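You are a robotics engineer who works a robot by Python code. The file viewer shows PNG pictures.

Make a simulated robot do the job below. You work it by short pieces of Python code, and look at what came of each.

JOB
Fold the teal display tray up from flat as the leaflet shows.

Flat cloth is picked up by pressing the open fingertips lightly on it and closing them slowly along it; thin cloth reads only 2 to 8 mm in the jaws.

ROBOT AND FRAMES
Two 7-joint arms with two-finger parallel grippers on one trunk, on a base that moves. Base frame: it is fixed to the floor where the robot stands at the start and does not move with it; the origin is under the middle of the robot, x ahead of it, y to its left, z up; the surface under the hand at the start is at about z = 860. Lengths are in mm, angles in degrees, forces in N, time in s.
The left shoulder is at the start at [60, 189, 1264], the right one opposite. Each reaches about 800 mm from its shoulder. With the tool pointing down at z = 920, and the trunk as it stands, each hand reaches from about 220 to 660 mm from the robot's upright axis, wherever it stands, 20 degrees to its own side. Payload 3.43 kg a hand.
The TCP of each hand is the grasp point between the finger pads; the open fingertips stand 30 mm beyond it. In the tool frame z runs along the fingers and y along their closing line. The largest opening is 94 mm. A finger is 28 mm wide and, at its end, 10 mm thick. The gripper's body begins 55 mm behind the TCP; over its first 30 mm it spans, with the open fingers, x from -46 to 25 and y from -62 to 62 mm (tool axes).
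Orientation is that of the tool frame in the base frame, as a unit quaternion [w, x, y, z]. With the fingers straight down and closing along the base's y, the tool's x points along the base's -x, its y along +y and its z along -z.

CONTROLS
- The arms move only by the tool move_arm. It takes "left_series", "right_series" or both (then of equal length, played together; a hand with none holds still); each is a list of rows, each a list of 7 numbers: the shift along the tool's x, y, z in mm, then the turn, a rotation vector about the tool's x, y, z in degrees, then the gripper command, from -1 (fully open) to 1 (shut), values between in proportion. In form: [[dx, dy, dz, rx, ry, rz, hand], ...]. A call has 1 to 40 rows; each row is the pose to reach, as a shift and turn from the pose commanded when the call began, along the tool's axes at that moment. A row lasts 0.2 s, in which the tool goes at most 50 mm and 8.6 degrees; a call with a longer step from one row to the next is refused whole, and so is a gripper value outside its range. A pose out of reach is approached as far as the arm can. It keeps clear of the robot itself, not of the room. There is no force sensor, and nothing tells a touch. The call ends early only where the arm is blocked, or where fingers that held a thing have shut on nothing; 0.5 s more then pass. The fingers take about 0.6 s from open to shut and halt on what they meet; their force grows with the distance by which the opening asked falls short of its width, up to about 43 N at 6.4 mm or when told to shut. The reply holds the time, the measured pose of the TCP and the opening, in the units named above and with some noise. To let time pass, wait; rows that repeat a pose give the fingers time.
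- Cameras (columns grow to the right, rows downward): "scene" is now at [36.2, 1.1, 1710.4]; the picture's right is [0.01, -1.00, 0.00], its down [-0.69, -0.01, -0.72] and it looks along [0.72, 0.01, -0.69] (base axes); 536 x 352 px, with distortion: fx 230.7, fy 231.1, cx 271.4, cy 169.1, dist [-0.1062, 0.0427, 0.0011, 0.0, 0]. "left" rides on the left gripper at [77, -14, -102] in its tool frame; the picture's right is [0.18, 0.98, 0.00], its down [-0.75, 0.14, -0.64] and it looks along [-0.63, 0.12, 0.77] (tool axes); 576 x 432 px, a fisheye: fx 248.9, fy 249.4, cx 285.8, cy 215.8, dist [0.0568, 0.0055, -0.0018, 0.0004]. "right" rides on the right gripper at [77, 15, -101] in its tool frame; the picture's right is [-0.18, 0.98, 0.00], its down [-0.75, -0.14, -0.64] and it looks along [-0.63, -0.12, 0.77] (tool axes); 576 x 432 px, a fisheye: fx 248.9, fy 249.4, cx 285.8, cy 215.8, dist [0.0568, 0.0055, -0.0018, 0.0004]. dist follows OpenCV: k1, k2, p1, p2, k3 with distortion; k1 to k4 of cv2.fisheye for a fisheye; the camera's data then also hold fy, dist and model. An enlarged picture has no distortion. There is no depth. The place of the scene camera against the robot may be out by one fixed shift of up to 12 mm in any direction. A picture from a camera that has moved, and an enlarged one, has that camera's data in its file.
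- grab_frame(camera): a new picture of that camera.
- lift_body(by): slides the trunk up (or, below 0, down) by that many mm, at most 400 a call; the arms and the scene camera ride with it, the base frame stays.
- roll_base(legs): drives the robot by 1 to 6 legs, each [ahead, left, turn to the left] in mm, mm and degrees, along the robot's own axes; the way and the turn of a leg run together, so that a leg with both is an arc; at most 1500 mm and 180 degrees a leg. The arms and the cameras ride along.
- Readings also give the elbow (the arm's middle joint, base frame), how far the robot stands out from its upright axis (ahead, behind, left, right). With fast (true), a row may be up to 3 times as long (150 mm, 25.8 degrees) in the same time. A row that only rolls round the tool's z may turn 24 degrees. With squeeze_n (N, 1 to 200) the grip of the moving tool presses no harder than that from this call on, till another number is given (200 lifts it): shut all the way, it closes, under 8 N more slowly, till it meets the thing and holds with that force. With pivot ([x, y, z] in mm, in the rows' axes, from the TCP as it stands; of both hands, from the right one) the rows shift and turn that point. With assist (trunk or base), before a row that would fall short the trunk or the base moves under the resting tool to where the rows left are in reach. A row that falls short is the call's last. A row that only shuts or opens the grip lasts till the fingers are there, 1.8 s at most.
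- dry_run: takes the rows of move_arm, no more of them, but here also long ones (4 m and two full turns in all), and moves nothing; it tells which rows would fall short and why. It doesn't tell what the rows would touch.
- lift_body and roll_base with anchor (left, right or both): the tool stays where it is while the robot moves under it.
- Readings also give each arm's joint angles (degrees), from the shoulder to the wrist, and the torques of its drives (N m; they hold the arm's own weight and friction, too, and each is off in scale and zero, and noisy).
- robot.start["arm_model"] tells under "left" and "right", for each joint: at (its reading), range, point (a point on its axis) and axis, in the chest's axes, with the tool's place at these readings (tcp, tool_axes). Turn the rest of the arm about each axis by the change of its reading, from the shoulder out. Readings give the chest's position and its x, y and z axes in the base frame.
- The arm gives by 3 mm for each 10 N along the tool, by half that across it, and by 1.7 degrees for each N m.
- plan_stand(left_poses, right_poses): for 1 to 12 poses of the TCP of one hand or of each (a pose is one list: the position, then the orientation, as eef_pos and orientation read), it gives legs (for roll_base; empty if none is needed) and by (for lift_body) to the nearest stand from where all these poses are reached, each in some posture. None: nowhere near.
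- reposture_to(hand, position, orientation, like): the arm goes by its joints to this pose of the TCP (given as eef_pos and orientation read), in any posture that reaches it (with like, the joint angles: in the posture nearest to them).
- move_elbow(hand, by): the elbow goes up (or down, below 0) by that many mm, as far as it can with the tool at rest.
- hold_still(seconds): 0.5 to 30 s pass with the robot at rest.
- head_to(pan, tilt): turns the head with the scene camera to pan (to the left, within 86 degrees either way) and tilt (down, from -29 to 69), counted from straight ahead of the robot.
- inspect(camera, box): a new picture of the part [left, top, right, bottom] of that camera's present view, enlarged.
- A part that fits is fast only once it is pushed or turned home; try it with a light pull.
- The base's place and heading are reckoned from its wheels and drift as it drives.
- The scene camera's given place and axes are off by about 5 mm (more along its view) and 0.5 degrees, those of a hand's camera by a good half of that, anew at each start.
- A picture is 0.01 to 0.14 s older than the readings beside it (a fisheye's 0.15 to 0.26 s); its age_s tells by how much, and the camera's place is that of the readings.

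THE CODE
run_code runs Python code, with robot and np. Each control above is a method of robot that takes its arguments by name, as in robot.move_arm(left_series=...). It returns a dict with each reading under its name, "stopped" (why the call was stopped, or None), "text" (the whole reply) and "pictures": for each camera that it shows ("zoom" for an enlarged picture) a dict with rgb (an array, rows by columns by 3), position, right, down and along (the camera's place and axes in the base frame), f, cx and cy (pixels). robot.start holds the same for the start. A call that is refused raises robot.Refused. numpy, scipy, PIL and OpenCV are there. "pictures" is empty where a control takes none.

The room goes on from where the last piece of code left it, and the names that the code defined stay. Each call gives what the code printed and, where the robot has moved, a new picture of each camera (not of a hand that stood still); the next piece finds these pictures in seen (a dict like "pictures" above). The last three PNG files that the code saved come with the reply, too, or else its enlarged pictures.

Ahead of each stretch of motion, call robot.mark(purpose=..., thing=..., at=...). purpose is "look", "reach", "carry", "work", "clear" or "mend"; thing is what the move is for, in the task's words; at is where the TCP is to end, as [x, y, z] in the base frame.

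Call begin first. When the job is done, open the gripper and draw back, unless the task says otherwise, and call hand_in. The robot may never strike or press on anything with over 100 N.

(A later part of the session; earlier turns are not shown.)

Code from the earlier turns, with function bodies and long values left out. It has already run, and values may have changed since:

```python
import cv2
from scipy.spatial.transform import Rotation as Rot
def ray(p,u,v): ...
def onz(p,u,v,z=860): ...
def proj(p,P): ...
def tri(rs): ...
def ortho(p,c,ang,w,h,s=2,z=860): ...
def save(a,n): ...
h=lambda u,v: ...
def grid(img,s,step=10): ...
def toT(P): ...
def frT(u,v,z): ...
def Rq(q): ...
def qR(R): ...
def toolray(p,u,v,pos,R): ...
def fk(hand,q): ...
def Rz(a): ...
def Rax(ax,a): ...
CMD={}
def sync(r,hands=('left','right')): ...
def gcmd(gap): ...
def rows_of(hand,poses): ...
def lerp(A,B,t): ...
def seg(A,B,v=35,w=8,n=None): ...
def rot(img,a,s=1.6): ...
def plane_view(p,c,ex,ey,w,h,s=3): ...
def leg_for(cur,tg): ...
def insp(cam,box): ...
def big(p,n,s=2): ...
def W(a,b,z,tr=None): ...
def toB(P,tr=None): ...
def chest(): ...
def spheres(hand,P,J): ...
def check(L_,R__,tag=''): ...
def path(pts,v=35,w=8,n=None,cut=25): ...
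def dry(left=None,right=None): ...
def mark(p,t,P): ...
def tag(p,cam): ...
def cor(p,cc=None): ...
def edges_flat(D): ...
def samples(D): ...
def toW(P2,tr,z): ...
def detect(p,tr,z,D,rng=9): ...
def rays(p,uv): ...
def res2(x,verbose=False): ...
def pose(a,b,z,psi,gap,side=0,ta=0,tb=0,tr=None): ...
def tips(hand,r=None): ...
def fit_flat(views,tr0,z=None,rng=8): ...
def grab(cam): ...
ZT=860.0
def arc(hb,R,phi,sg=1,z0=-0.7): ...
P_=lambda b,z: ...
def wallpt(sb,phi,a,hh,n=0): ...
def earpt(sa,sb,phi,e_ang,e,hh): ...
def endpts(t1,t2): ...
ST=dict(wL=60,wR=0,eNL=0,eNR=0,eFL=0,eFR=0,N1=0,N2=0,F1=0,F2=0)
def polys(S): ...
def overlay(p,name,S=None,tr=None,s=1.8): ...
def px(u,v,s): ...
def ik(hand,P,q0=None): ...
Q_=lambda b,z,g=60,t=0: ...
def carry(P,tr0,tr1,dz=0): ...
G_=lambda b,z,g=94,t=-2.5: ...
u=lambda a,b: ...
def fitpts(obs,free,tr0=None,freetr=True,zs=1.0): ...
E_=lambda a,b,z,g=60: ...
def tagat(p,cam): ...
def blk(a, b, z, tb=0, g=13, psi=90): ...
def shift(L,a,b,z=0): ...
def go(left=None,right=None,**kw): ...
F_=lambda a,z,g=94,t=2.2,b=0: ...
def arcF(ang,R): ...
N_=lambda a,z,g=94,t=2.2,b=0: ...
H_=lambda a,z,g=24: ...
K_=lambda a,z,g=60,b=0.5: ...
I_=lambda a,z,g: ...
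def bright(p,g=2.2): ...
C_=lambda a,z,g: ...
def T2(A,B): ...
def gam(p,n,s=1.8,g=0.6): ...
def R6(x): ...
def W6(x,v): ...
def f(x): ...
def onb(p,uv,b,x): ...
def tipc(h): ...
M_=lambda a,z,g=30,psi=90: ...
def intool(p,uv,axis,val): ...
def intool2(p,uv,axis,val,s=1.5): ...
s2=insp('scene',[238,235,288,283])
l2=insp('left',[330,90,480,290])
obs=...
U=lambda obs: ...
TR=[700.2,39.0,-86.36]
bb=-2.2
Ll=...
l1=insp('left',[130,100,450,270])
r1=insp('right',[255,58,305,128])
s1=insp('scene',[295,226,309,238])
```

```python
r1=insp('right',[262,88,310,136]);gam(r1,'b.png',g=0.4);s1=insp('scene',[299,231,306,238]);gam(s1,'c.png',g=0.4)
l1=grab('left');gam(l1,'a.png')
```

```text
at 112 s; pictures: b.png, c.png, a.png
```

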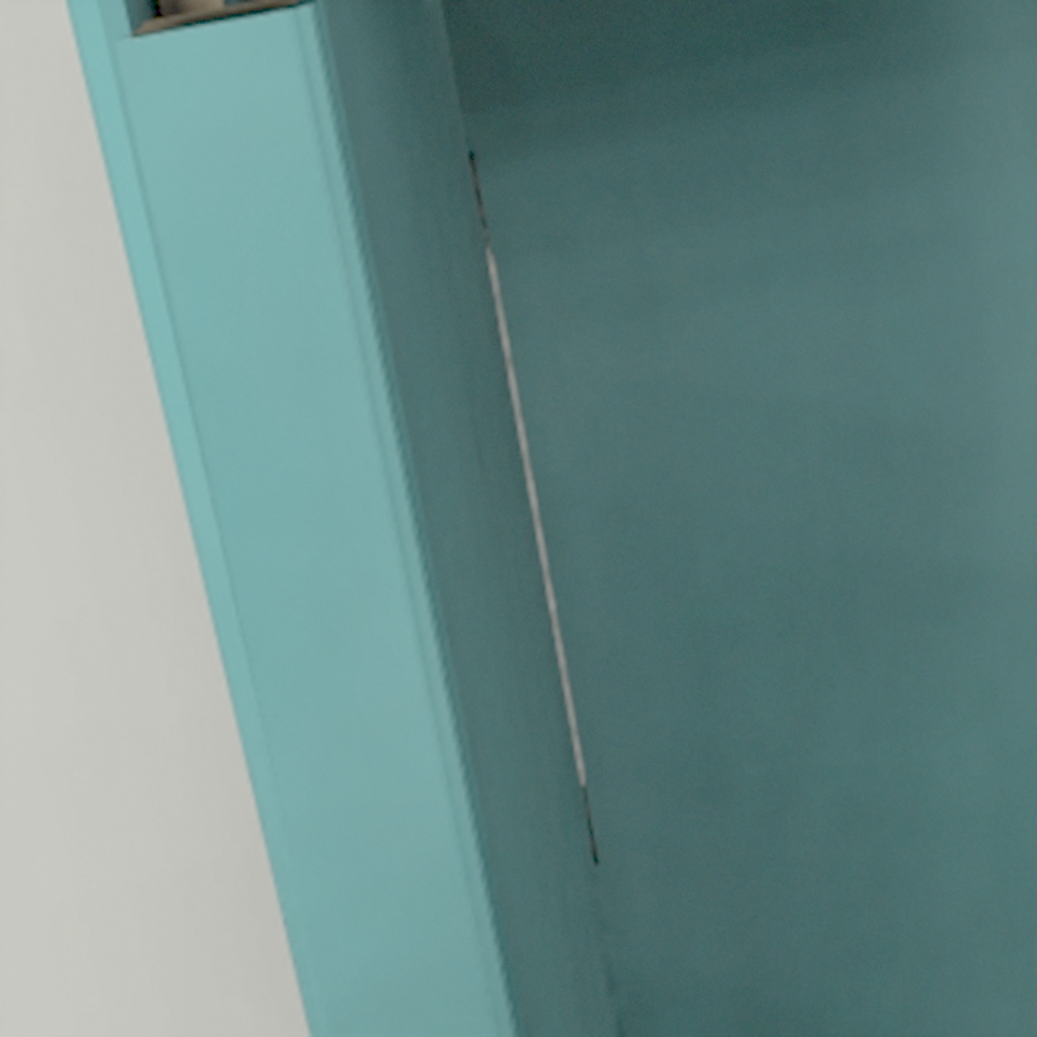

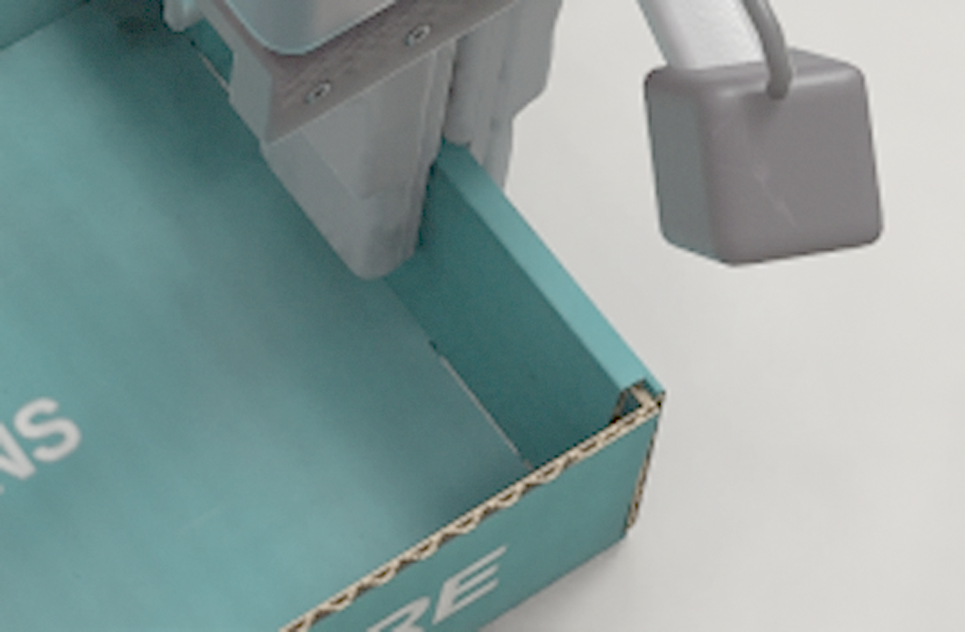

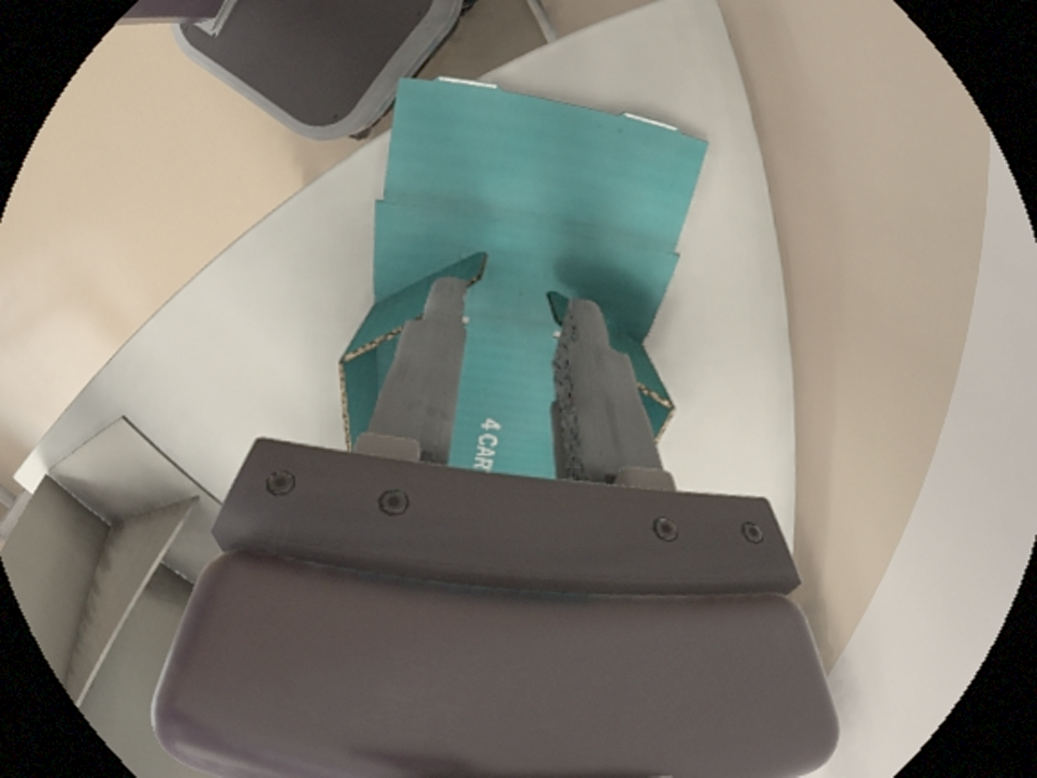

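```python
def onzB(p,uv,z): return toB(onz(cor(p),*u(*uv),z=ZT+z))
sl=[onzB(r1,uv,1.6) for uv in ((472,152),(596,863))];print(sl,(sl[0]+sl[1])[1]/2)
for z in (1,1.6,2.2,2.8):
    bd=[onzB(r1,uv,z) for uv in ((489,245),(583,788))];print(z,bd,round((bd[0]+bd[1])[1]/2,2))
l1=insp('left',[255,40,335,210])
q=cor(l1);A,B=np.meshgrid(np.arange(-198,-88,0.1),np.arange(-30,30,0.1))
P=np.array([TR[0],TR[1],ZT])+np.stack([A.ravel(),B.ravel(),np.full(A.size,3.5)],1)@Rz(TR[2]).T
uv=proj(q,P).reshape(*A.shape,2).astype(np.float32);im=cv2.remap(l1['rgb'],uv[...,0],uv[...,1],cv2.INTER_CUBIC);save(im,'a.png')
g=im[230:370].astype(float).mean((0,2));from scipy.ndimage import gaussian_filter1d as gf
d=g-gf(g,12);idx=[i for i in range(5,len(d)-5) if d[i]==d[max(0,i-12):i+12].min() and d[i]<-0.25];print([(round(-198+i*.1,1),round(d[i],1)) for i in idx])
```

```text
[array([ 95.3, -43.3,   1.6]), array([ 95.4, -18.1,   1.6])] -30.660365836161233
1 [array([ 95.3, -40.1,   1. ]), array([ 95.4, -20.8,   1. ])] -30.46
1.6 [array([ 95.3, -40.3,   1.6]), array([ 95.4, -21. ,   1.6])] -30.64
2.2 [array([ 95.3, -40.4,   2.2]), array([ 95.3, -21.2,   2.2])] -30.82
2.8 [array([ 95.2, -40.6,   2.8]), array([ 95.3, -21.4,   2.8])] -31.0
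[(-190.1, np.float64(-38.9)), (-185.1, np.float64(-0.6)), (-177.8, np.float64(-0.7)), (-175.7, np.float64(-0.4)), (-170.7, np.float64(-0.5)), (-163.3, np.float64(-0.8)), (-156.2, np.float64(-0.6)), (-148.6, np.float64(-2.8)), (-144.0, np.float64(-1.7)), (-139.7, np.float64(-0.3)), (-136.0, np.float64(-0.3)), (-130.6, np.float64(-1.0)), (-125.1, np.float64(-0.3)), (-123.0, np.float64(-0.7)), (-117.2, np.float64(-0.4)), (-114.3, np.float64(-0.8)), (-109.3, np.float64(-0.5)), (-101.6, np.float64(-1.6)), (-97.4, np.float64(-0.3)), (-93.6, np.float64(-0.3))]
at 112 s; pictures: a.png
```

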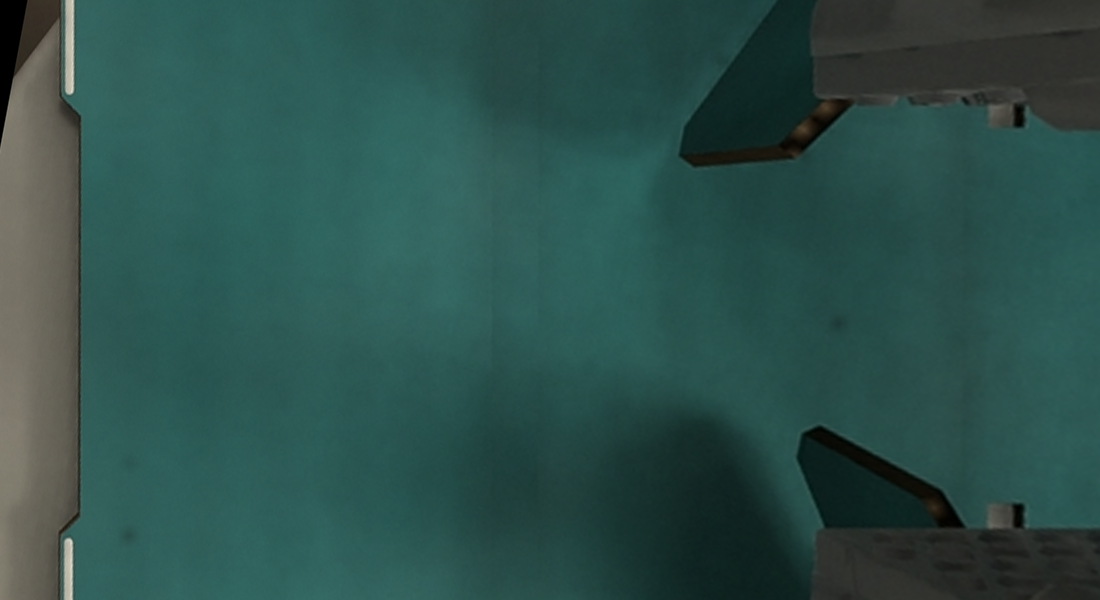

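```python
def about(P,piv,axis,deg,d=(0,0,0),g=None):
    Rm=Rot.from_rotvec(Rz(TR[2])@np.array(axis,float)*np.radians(deg)).as_matrix()
    return (piv+Rm@(P[0]-piv)+Rz(TR[2])@np.array(d,float),Rm@P[1],P[2] if g is None else gcmd(g))
P0=CMD['right'];piv=P0[0]+P0[1]@[0,0,4]
Rr=[about(P0,piv,[0,1,0],-d,(0,0,-d/3)) for d in (1,2,3,3,3)]
mark('work','far inner wall, pressed out against the ears and down',Rr[-1]);r=go(None,Rr,squeeze_n=12)
print(tips('right'),tips('left'))
r1=insp('right',[262,88,310,136]);gam(r1,'b.png',g=0.4);s1=insp('scene',[299,231,306,238]);gam(s1,'c.png',g=0.4);r2=insp('right',[255,58,305,128]);gam(r2,'a.png',g=0.45)
```

```text
left [689.0, 159.7, 928.0] err [-1.4  2.1  5.5] [-0.2 -0.1 -0.1] gap 33.6 q [-19.1, 43.4, 33.2, 89.0, 0.2, 14.2, -39.0] tau [-0.88, -10.22, -9.02, -0.66, -0.07, -0.28, 0.13]
right [707.5, -59.3, 909.4] err [ 2.4 -2.7 16.7] [-0.4 -0.5 -0.1] gap 7.0 q [-10.1, 62.7, 19.6, 66.6, -6.0, 29.6, -17.1] tau [-4.9, 0.6, 2.21, 3.36, 1.35, -0.47, 0.07]
t 112.6 chest [294.7, 298.3, 1267.5]
[array([96.9,  1.3, 19.2]), array([103.9,   1.3,  19.7])] [array([-121. ,   13.3,   38. ]), array([-121.1,  -20.3,   38. ])]
at 113 s; pictures: scene, b.png, c.png, a.png
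```

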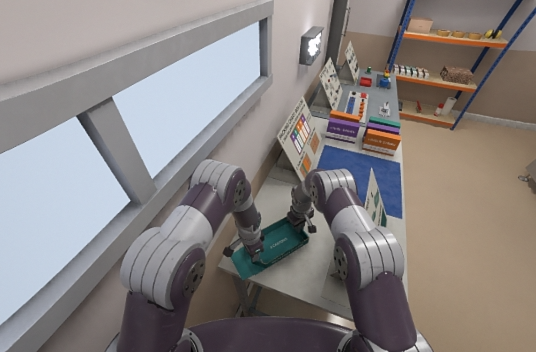

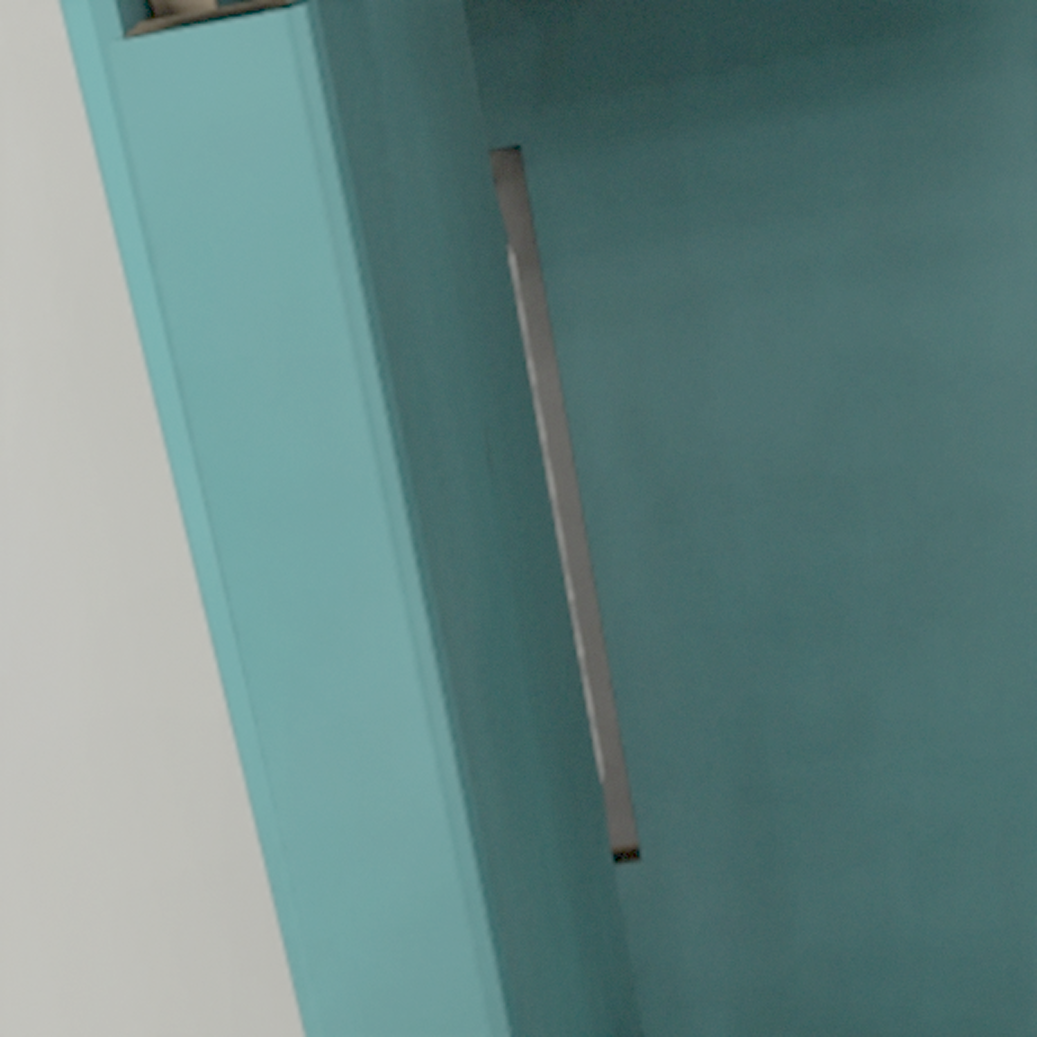

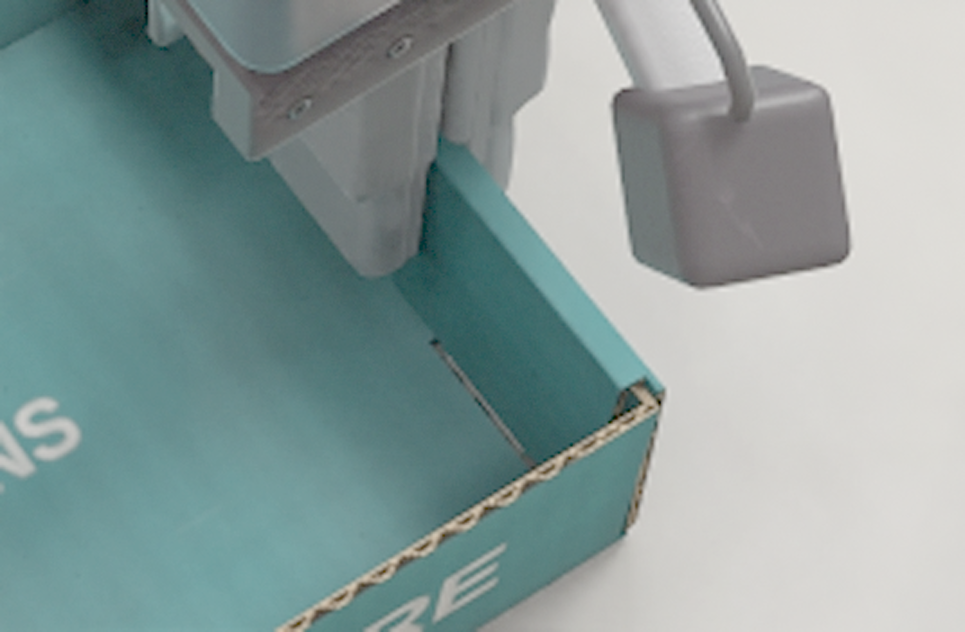

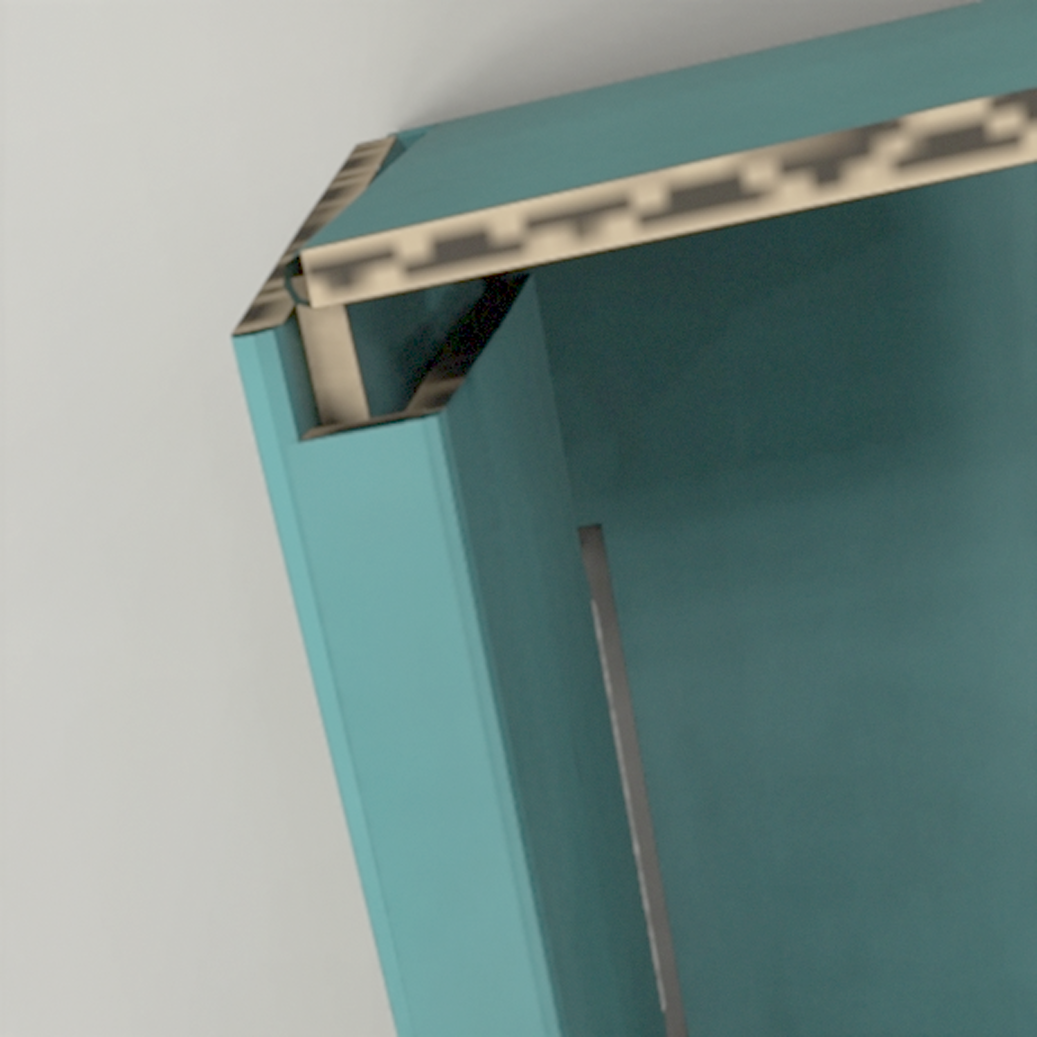

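```python
Ll=[K_(-120,39,38,bb),K_(-123,47,44,bb),K_(-135,50,48,bb),K_(-148,49,48,-1),K_(-156,42,48,0),K_(-157,30,48,0)]
P0=CMD['right']
Rr=[P0,P0]+[lerp(P0,C_(99.5,22.5,0),t) for t in (0.5,1)]+[C_(99.5,23.5,17),C_(99.5,24,17)]
Rr=Rr[:2]+shift(Rr[2:],0,-0.7)
mark('clear','far end wall and near ears',Rr[-1]);r=go(Ll,Rr)
print(tips('right'),tips('left'))
s1=insp('scene',[290,222,310,240]);gam(s1,'c.png',g=0.45)
```

```text
left [688.9, 196.1, 922.5] err [-1.3  0.4  2.5] [ 0.  -0.3  0.3] gap 48.3 q [-15.2, 40.3, 36.7, 94.0, -0.8, 8.6, -41.5] tau [-0.45, -12.34, -10.41, -0.55, -0.2, -0.24, 0.02]
right [706.2, -57.4, 911.5] err [-0.2  0.9 -0.7] [-0.1 -0.2  0.3] gap 17.0 q [-9.0, 62.0, 19.3, 67.4, -0.1, 31.0, -23.4] tau [0.28, -15.15, -7.44, -3.63, 0.03, -0.02, 0.01]
t 114.3 chest [299.2, 295.6, 1266.8]
[array([88.2, -0.1, 21.5]), array([105.1,   0. ,  21.5])] [array([-157.6,   23. ,   32.6]), array([-157.4,  -25.3,   32.4])]
at 114 s; pictures: scene, right, left, c.png
```

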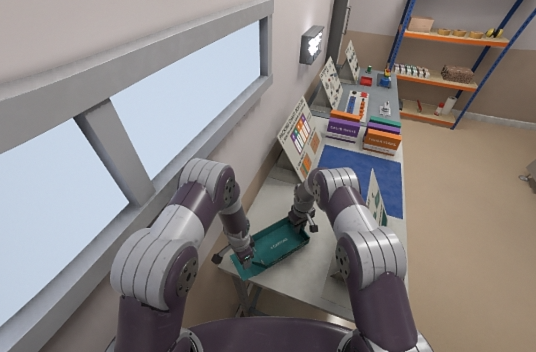

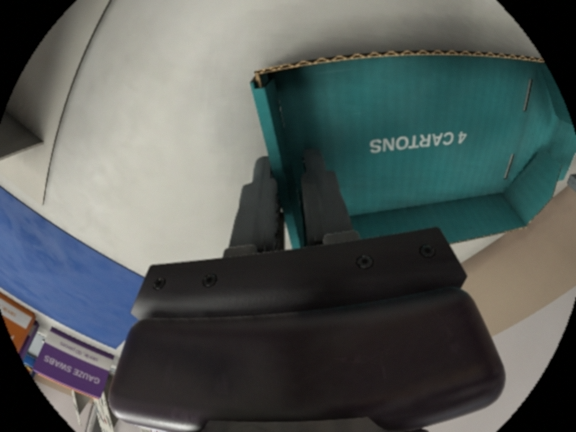

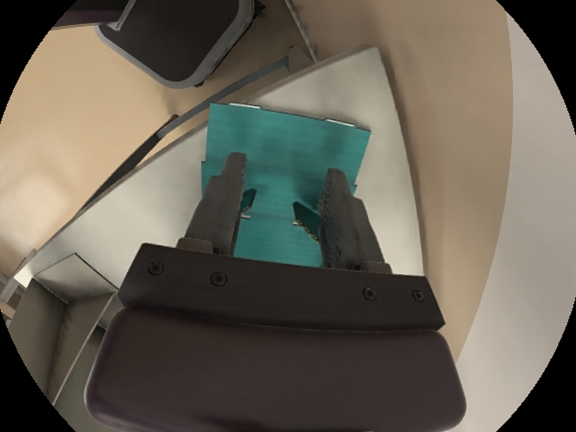

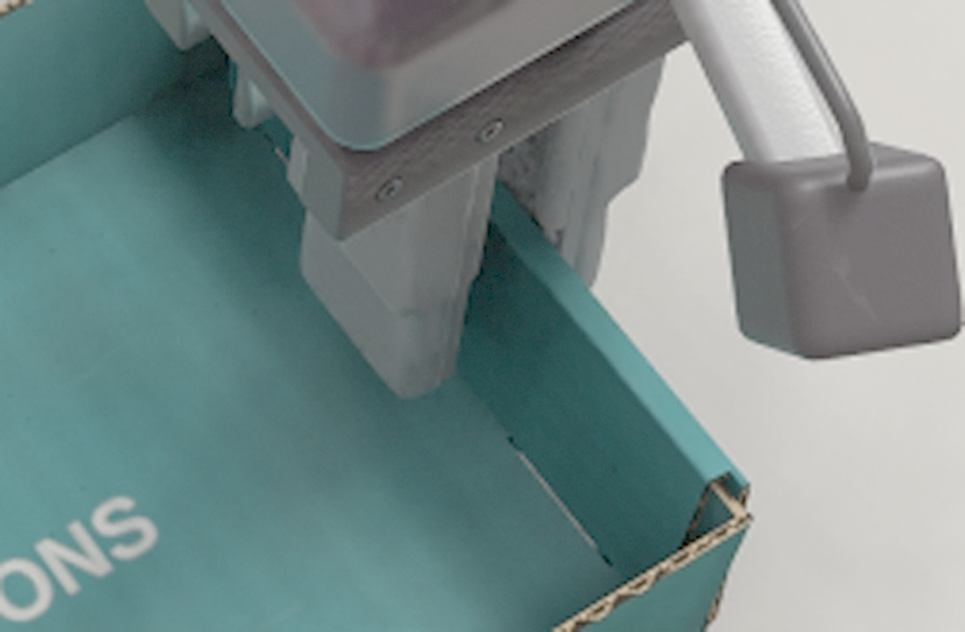

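```python
r1=insp('right',[235,58,315,143]);gam(r1,'b.png',g=0.4);s2=insp('scene',[228,200,338,290]);overlay(bright(s2),'a.png');l1=insp('left',[190,90,390,270]);overlay(bright(l1),'c.png')
```

```text
at 114 s; pictures: b.png, a.png, c.png
```

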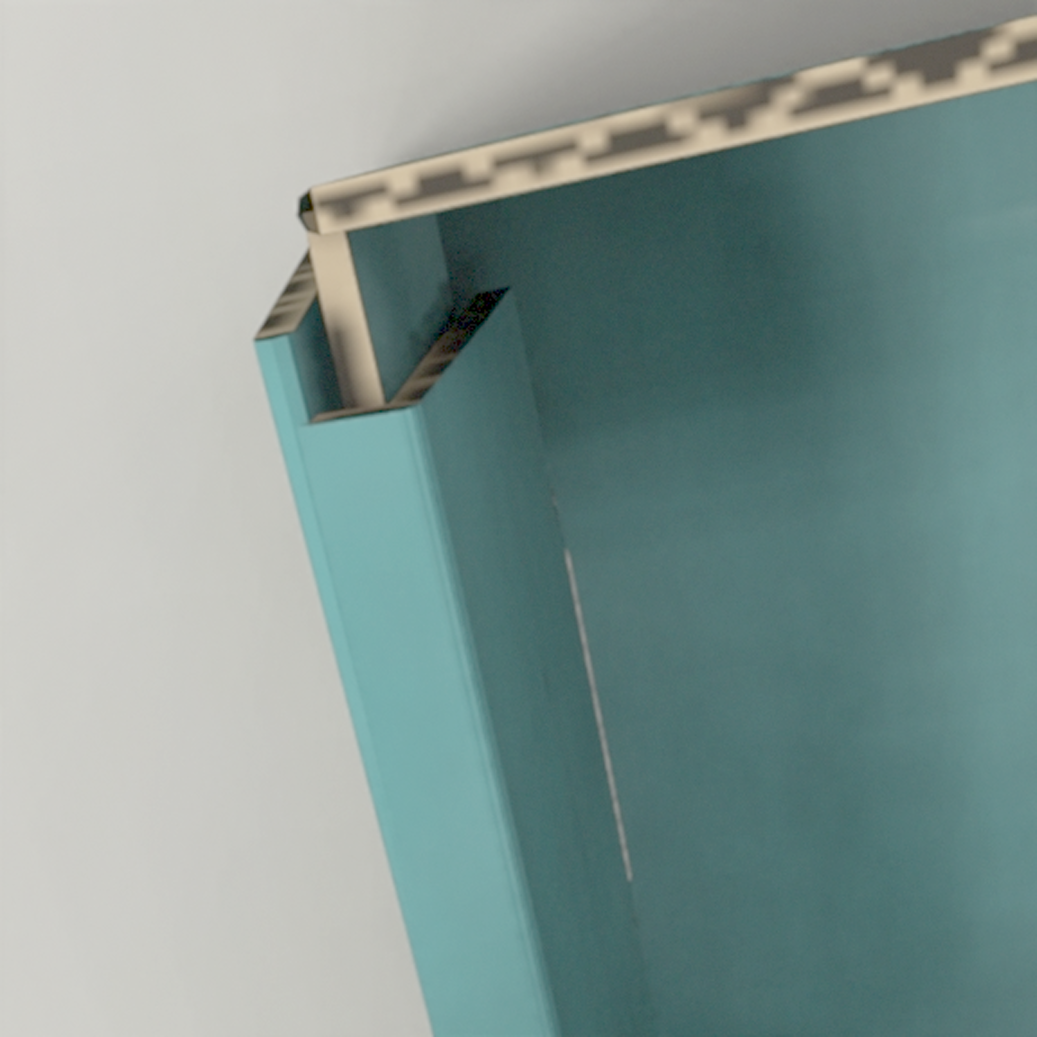

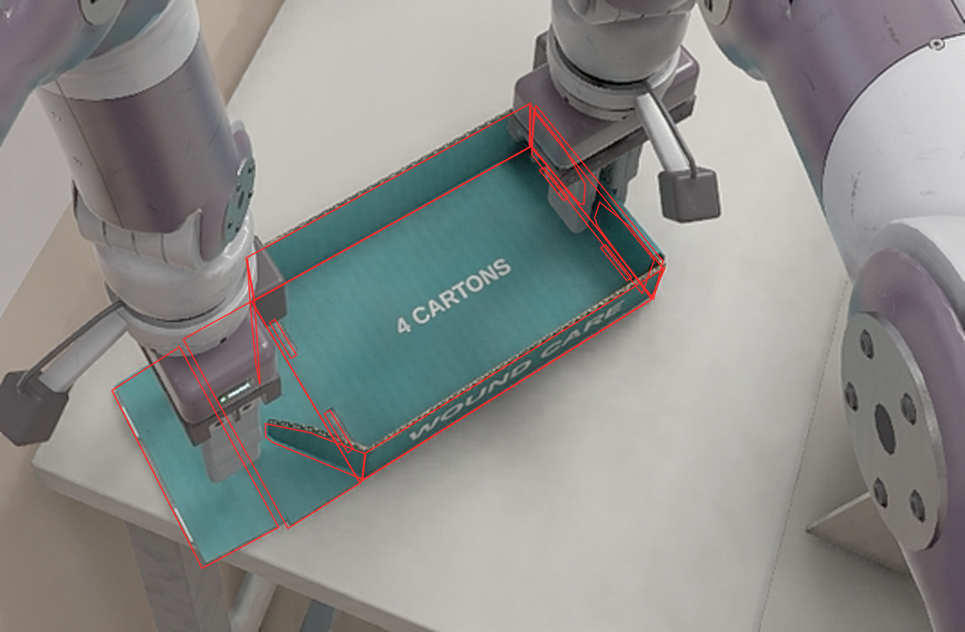

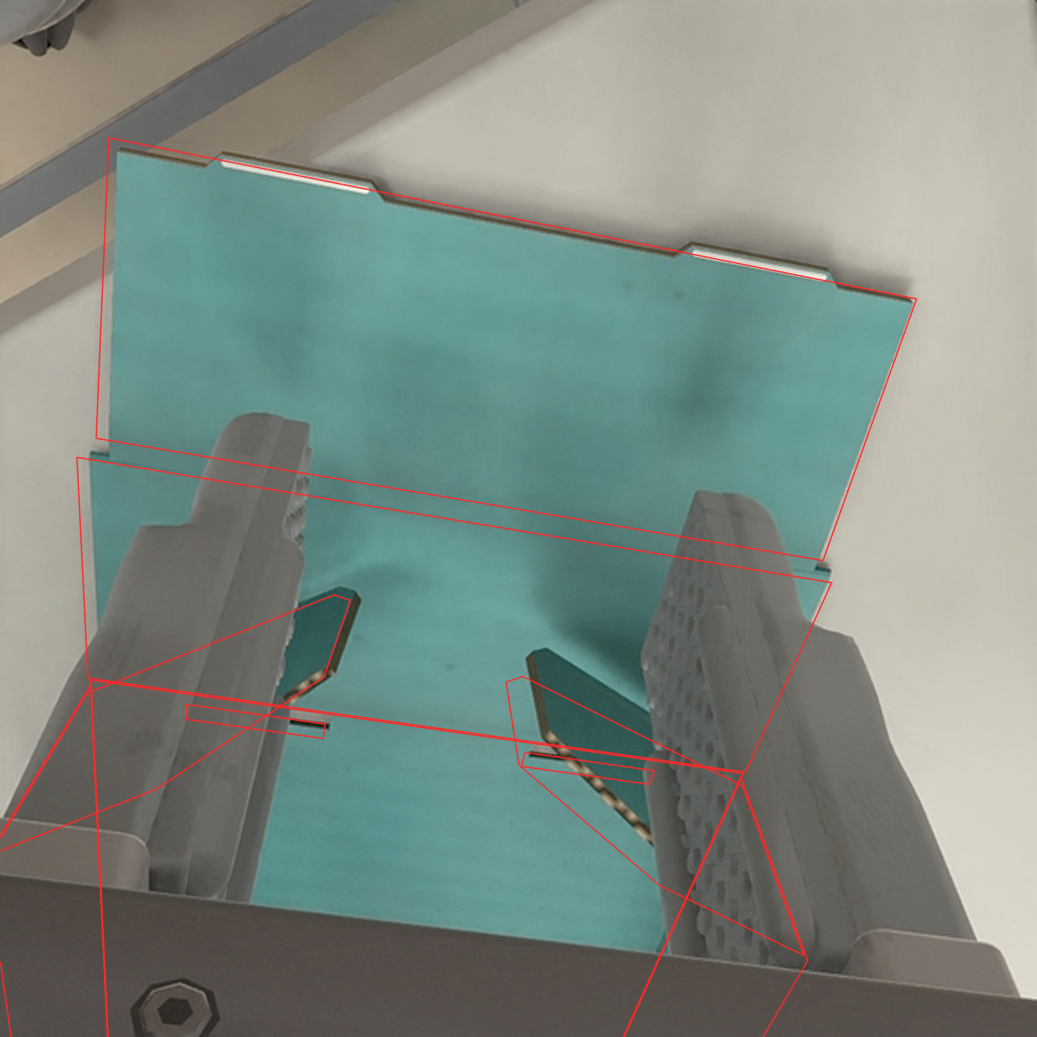

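```python
print('table edge',[onzB(l1,uv,0).round(1) for uv in ((0,330),(600,0))])
Rr=path([CMD['right'],C_(99.5,58,24),C_(62,58,24),C_(60,14,24)],v=22,cut=12)+[C_(60,5,24),C_(60,-1,24),C_(59.5,-6,24)]
print([toB(p[0]+p[1]@[0,0,30]).round().tolist() for p in Rr])
L2=[K_(-148,21,48,0),K_(-132,20,48,0.5),K_(-118,20,48,1),K_(-108,20,48,1),K_(-102,20,48,1),K_(-102,20,48,1),K_(-112,20,48,1),K_(-128,22,48,1)]
Ll=[CMD['left']]*(len(Rr)-1)+L2
check(L2[4],Rr[-1]);dry(Ll,Rr)
```

```text
table edge [array([-160.8,  -71.2,    0. ]), array([-216.1,    3.1,    0. ])]
[[98.0, 0.0, 44.0], [84.0, 1.0, 56.0], [64.0, 1.0, 54.0], [59.0, 1.0, 34.0], [58.0, 1.0, 12.0], [58.0, 1.0, 3.0], [58.0, 1.0, -3.0], [58.0, 1.0, -8.0]]
 arms 46 (40, 41) leaflet 118 wall 66 L [-20.  46.  37.  81.  -0.  17. -37.] 0 R [-14.  66.  19.  68.  -0.  27. -19.] 0
dry: every row is in reach
at 114 s; pictures: scene
```

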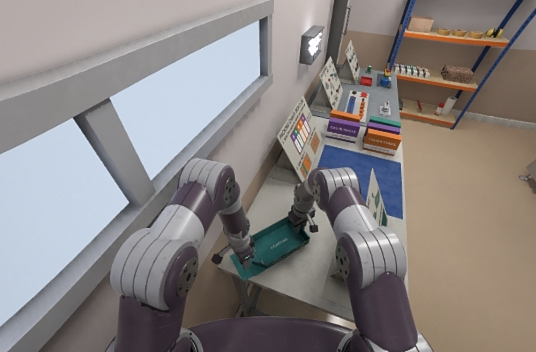

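```python
Rr=[C_(100,40,20),C_(98,56,20),C_(82,59,20),C_(67,52,20),C_(64,33,20),C_(64,14,20),C_(64,5,20),C_(64,-1,20),C_(63.5,-6,20)]
mark('reach','display tray floor, to hold it down',Rr[-1]);r=go(None,Rr,squeeze_n=200)
print(tips('right'))
if not r['stopped']:
    mark('work','near ears, bent in',L2[-1]);r=go(L2);print(tips('left'))
s2=insp('scene',[228,200,338,290]);overlay(bright(s2),'a.png');r1=insp('right',[380,60,560,240]);overlay(bright(r1),'b.png')
```

```text
left [688.5, 196.3, 921.9] err [-1.7  0.6  1.9] [ 0.  -0.3  0.3] gap 48.3 q [-15.1, 40.9, 36.6, 93.5, -0.8, 8.7, -41.6] tau [0.38, -11.55, -10.82, -0.75, -0.2, -0.1, 0.03]
right [704.4, -21.2, 892.2] err [-0.4  1.1 10. ] [-0.1 -0.2  0.3] gap 19.5 q [-13.1, 64.0, 20.7, 66.8, -0.3, 28.4, -19.3] tau [-1.36, -7.63, -3.12, -1.41, 0.41, -0.95, 0.07]
t 116.5 chest [294.8, 297.7, 1266.9]
[array([50.7,  0.4,  2.2]), array([70.2,  0.5,  2.2])]
left [691.9, 168.2, 913.4] err [-1.2  1.4  1.4] [-0.2 -0.3  0.2] gap 48.3 q [-17.8, 44.8, 34.4, 88.3, -0.6, 12.1, -39.1] tau [0.21, -12.75, -11.08, -1.01, -0.19, -0.22, 0.01]
right [704.6, -21.1, 892.2] err [-0.2  1.2 10. ] [-0.1 -0.2  0.3] gap 19.5 q [-13.1, 63.9, 20.7, 66.8, -0.3, 28.5, -19.2] tau [-1.2, -7.63, -3.14, -1.97, 0.45, -1.12, 0.04]
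t 119.3 chest [295.3, 297.5, 1266.5]
[array([-129.5,   24.2,   23.5]), array([-129.3,  -24.1,   23.3])]
at 119 s; pictures: scene, right, left, a.png, b.png
```

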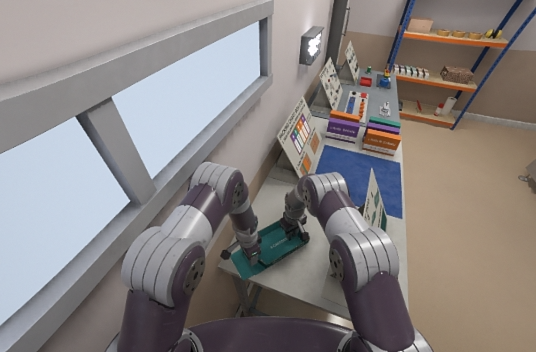

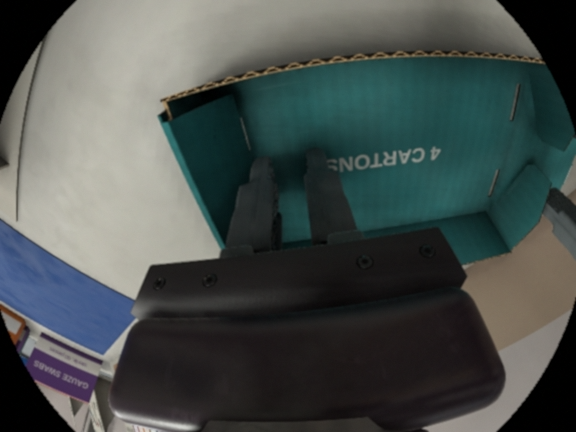

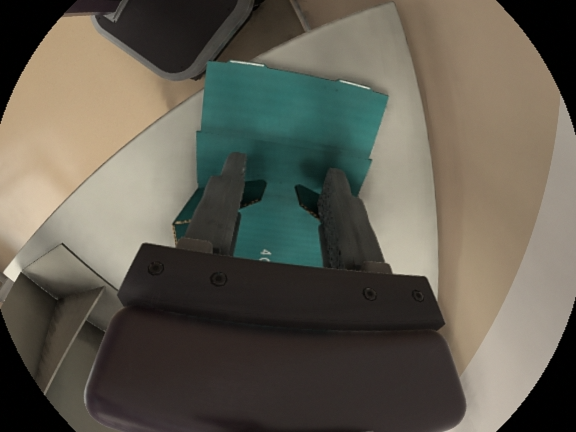

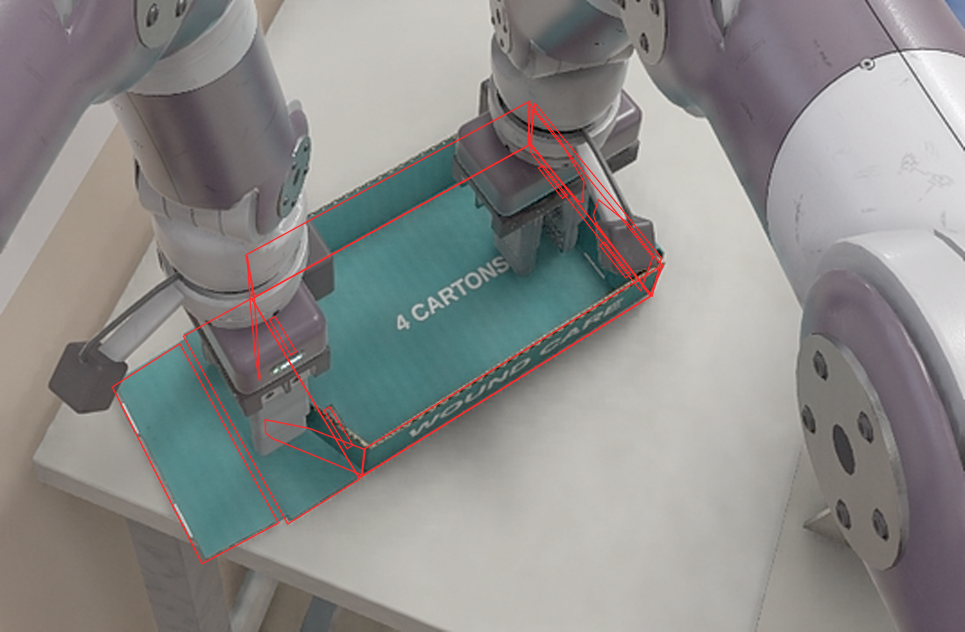

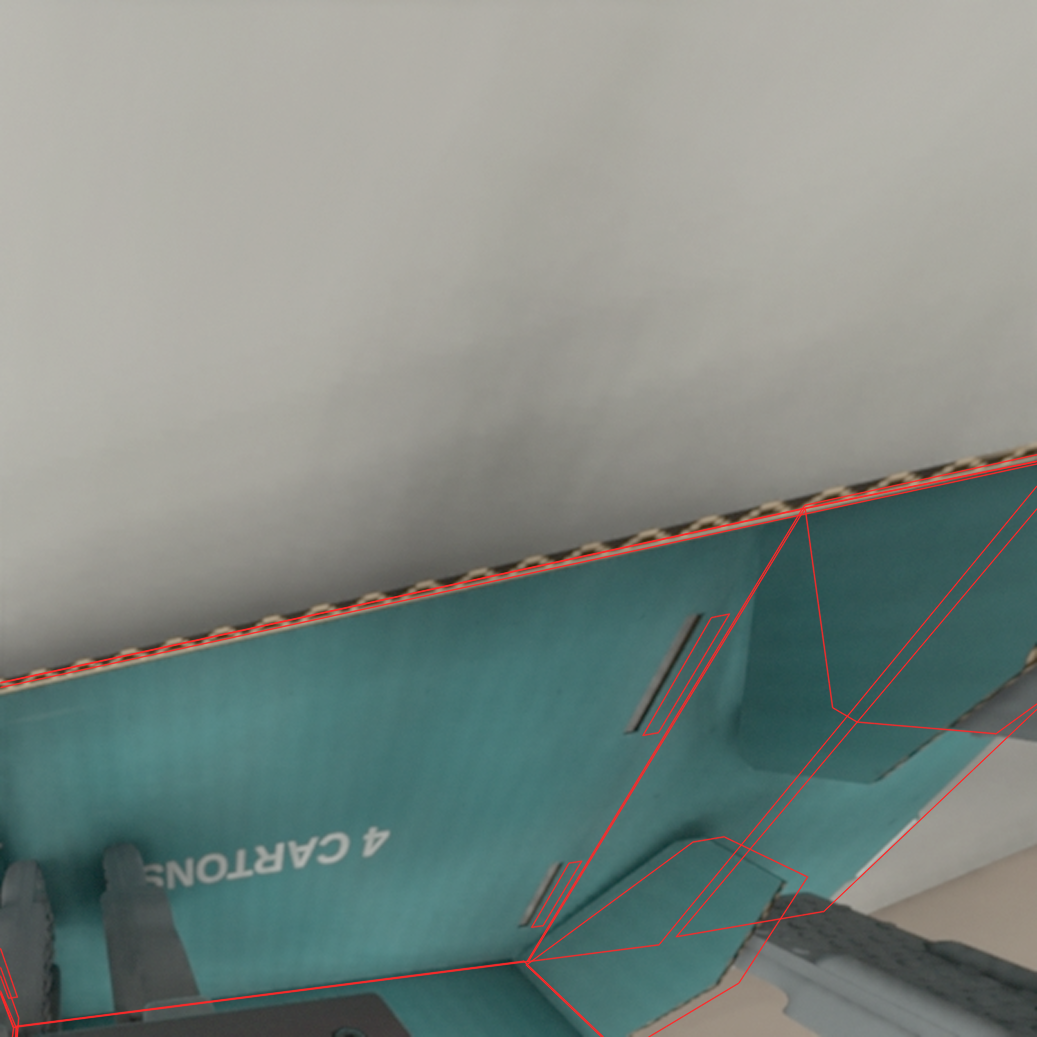

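```python
r1=insp('right',[150,70,300,220]);gam(r1,'a.png',g=0.45);s1=insp('scene',[285,220,313,246]);gam(s1,'b.png',g=0.45);l1=insp('left',[160,140,400,260]);gam(l1,'c.png')
```

```text
at 119 s; pictures: a.png, b.png, c.png
```

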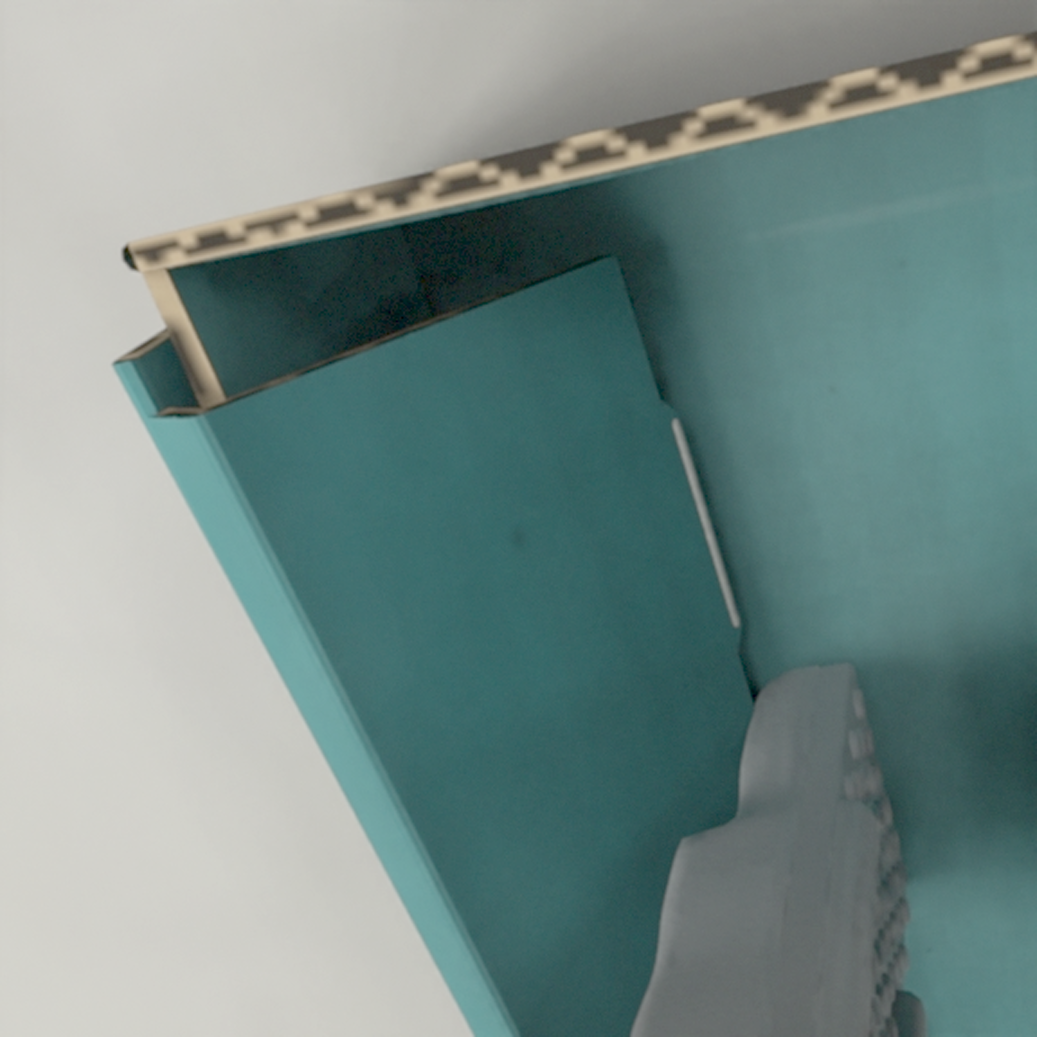

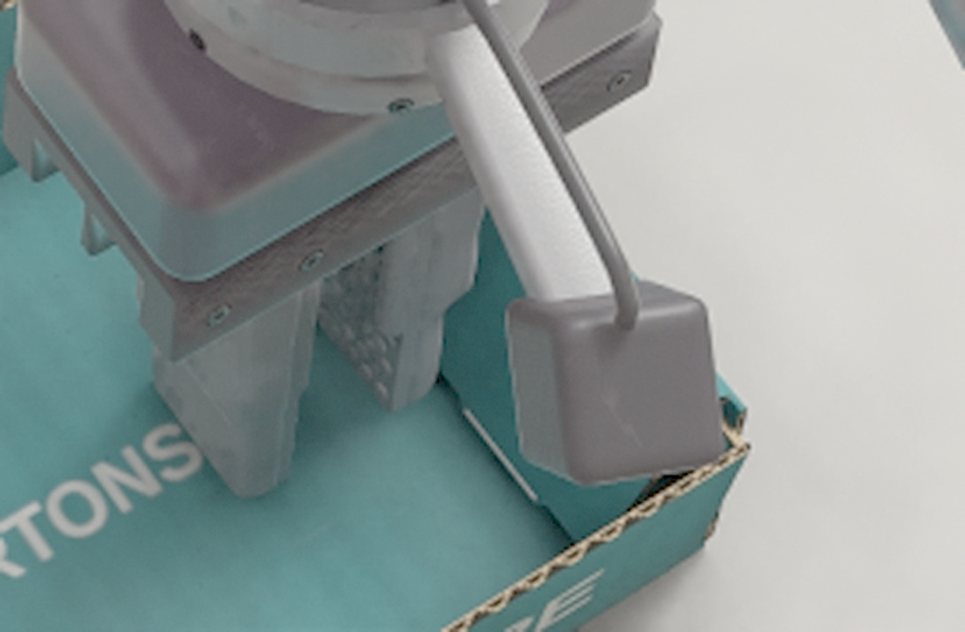

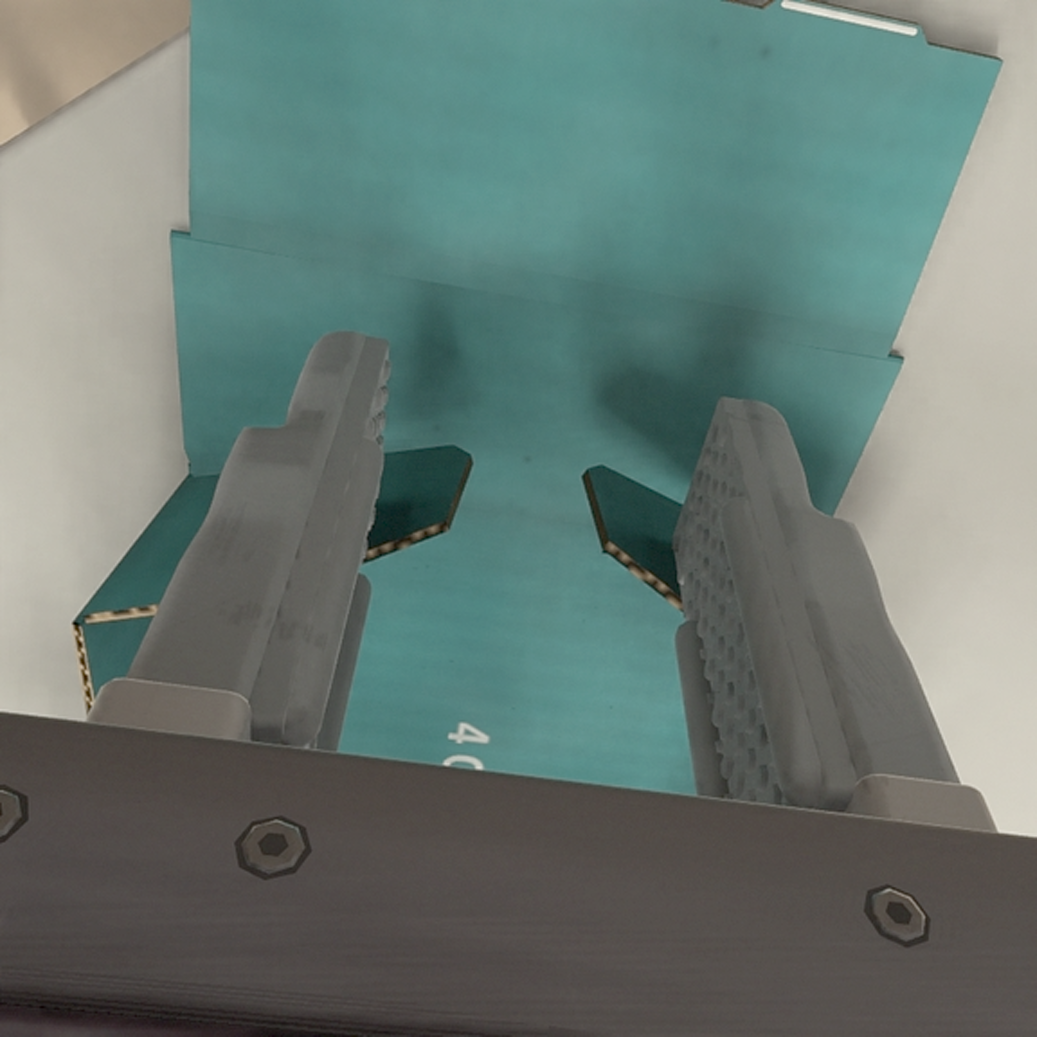

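```python
obs=[(l1,(172,232),lambda S:(-143,-61.2,1.6)),(l1,(903,358),lambda S:(-143,61.2,1.6)),(l1,(1001,61),lambda S:(-188.5,55,1.6)),(l1,(189,474),lambda S:(-99.3,-60.8,1.6)),
 (l1,(78,623),lambda S:wallpt(-1,S['wR'],-98,43)),(l1,(470,458),lambda S:earpt(-1,-1,S['wR'],S['eNR'],56,6)),(l1,(447,527),lambda S:earpt(-1,-1,S['wR'],S['eNR'],56,26)),
 (l1,(586,474),lambda S:earpt(-1,1,S['wL'],S['eNL'],56,6)),(l1,(606,548),lambda S:earpt(-1,1,S['wL'],S['eNL'],56,26))]
x=fitpts(U(obs),['wL','wR','eNL','eNR']);print(TR)
s2=insp('scene',[238,235,288,283]);gam(s2,'a.png');r1=insp('right',[470,60,576,270]);gam(r1,'b.png')
```

```text
fit [703.24, 38.73, -85.48, 82.69, 82.45, 67.91, 67.88, -1.53] res [0.8 0.8 0.5 0.9 0.3 0.3 0.2 0.1 0.1]
[700.2, 39.0, -86.36]
at 119 s; pictures: a.png, b.png
```

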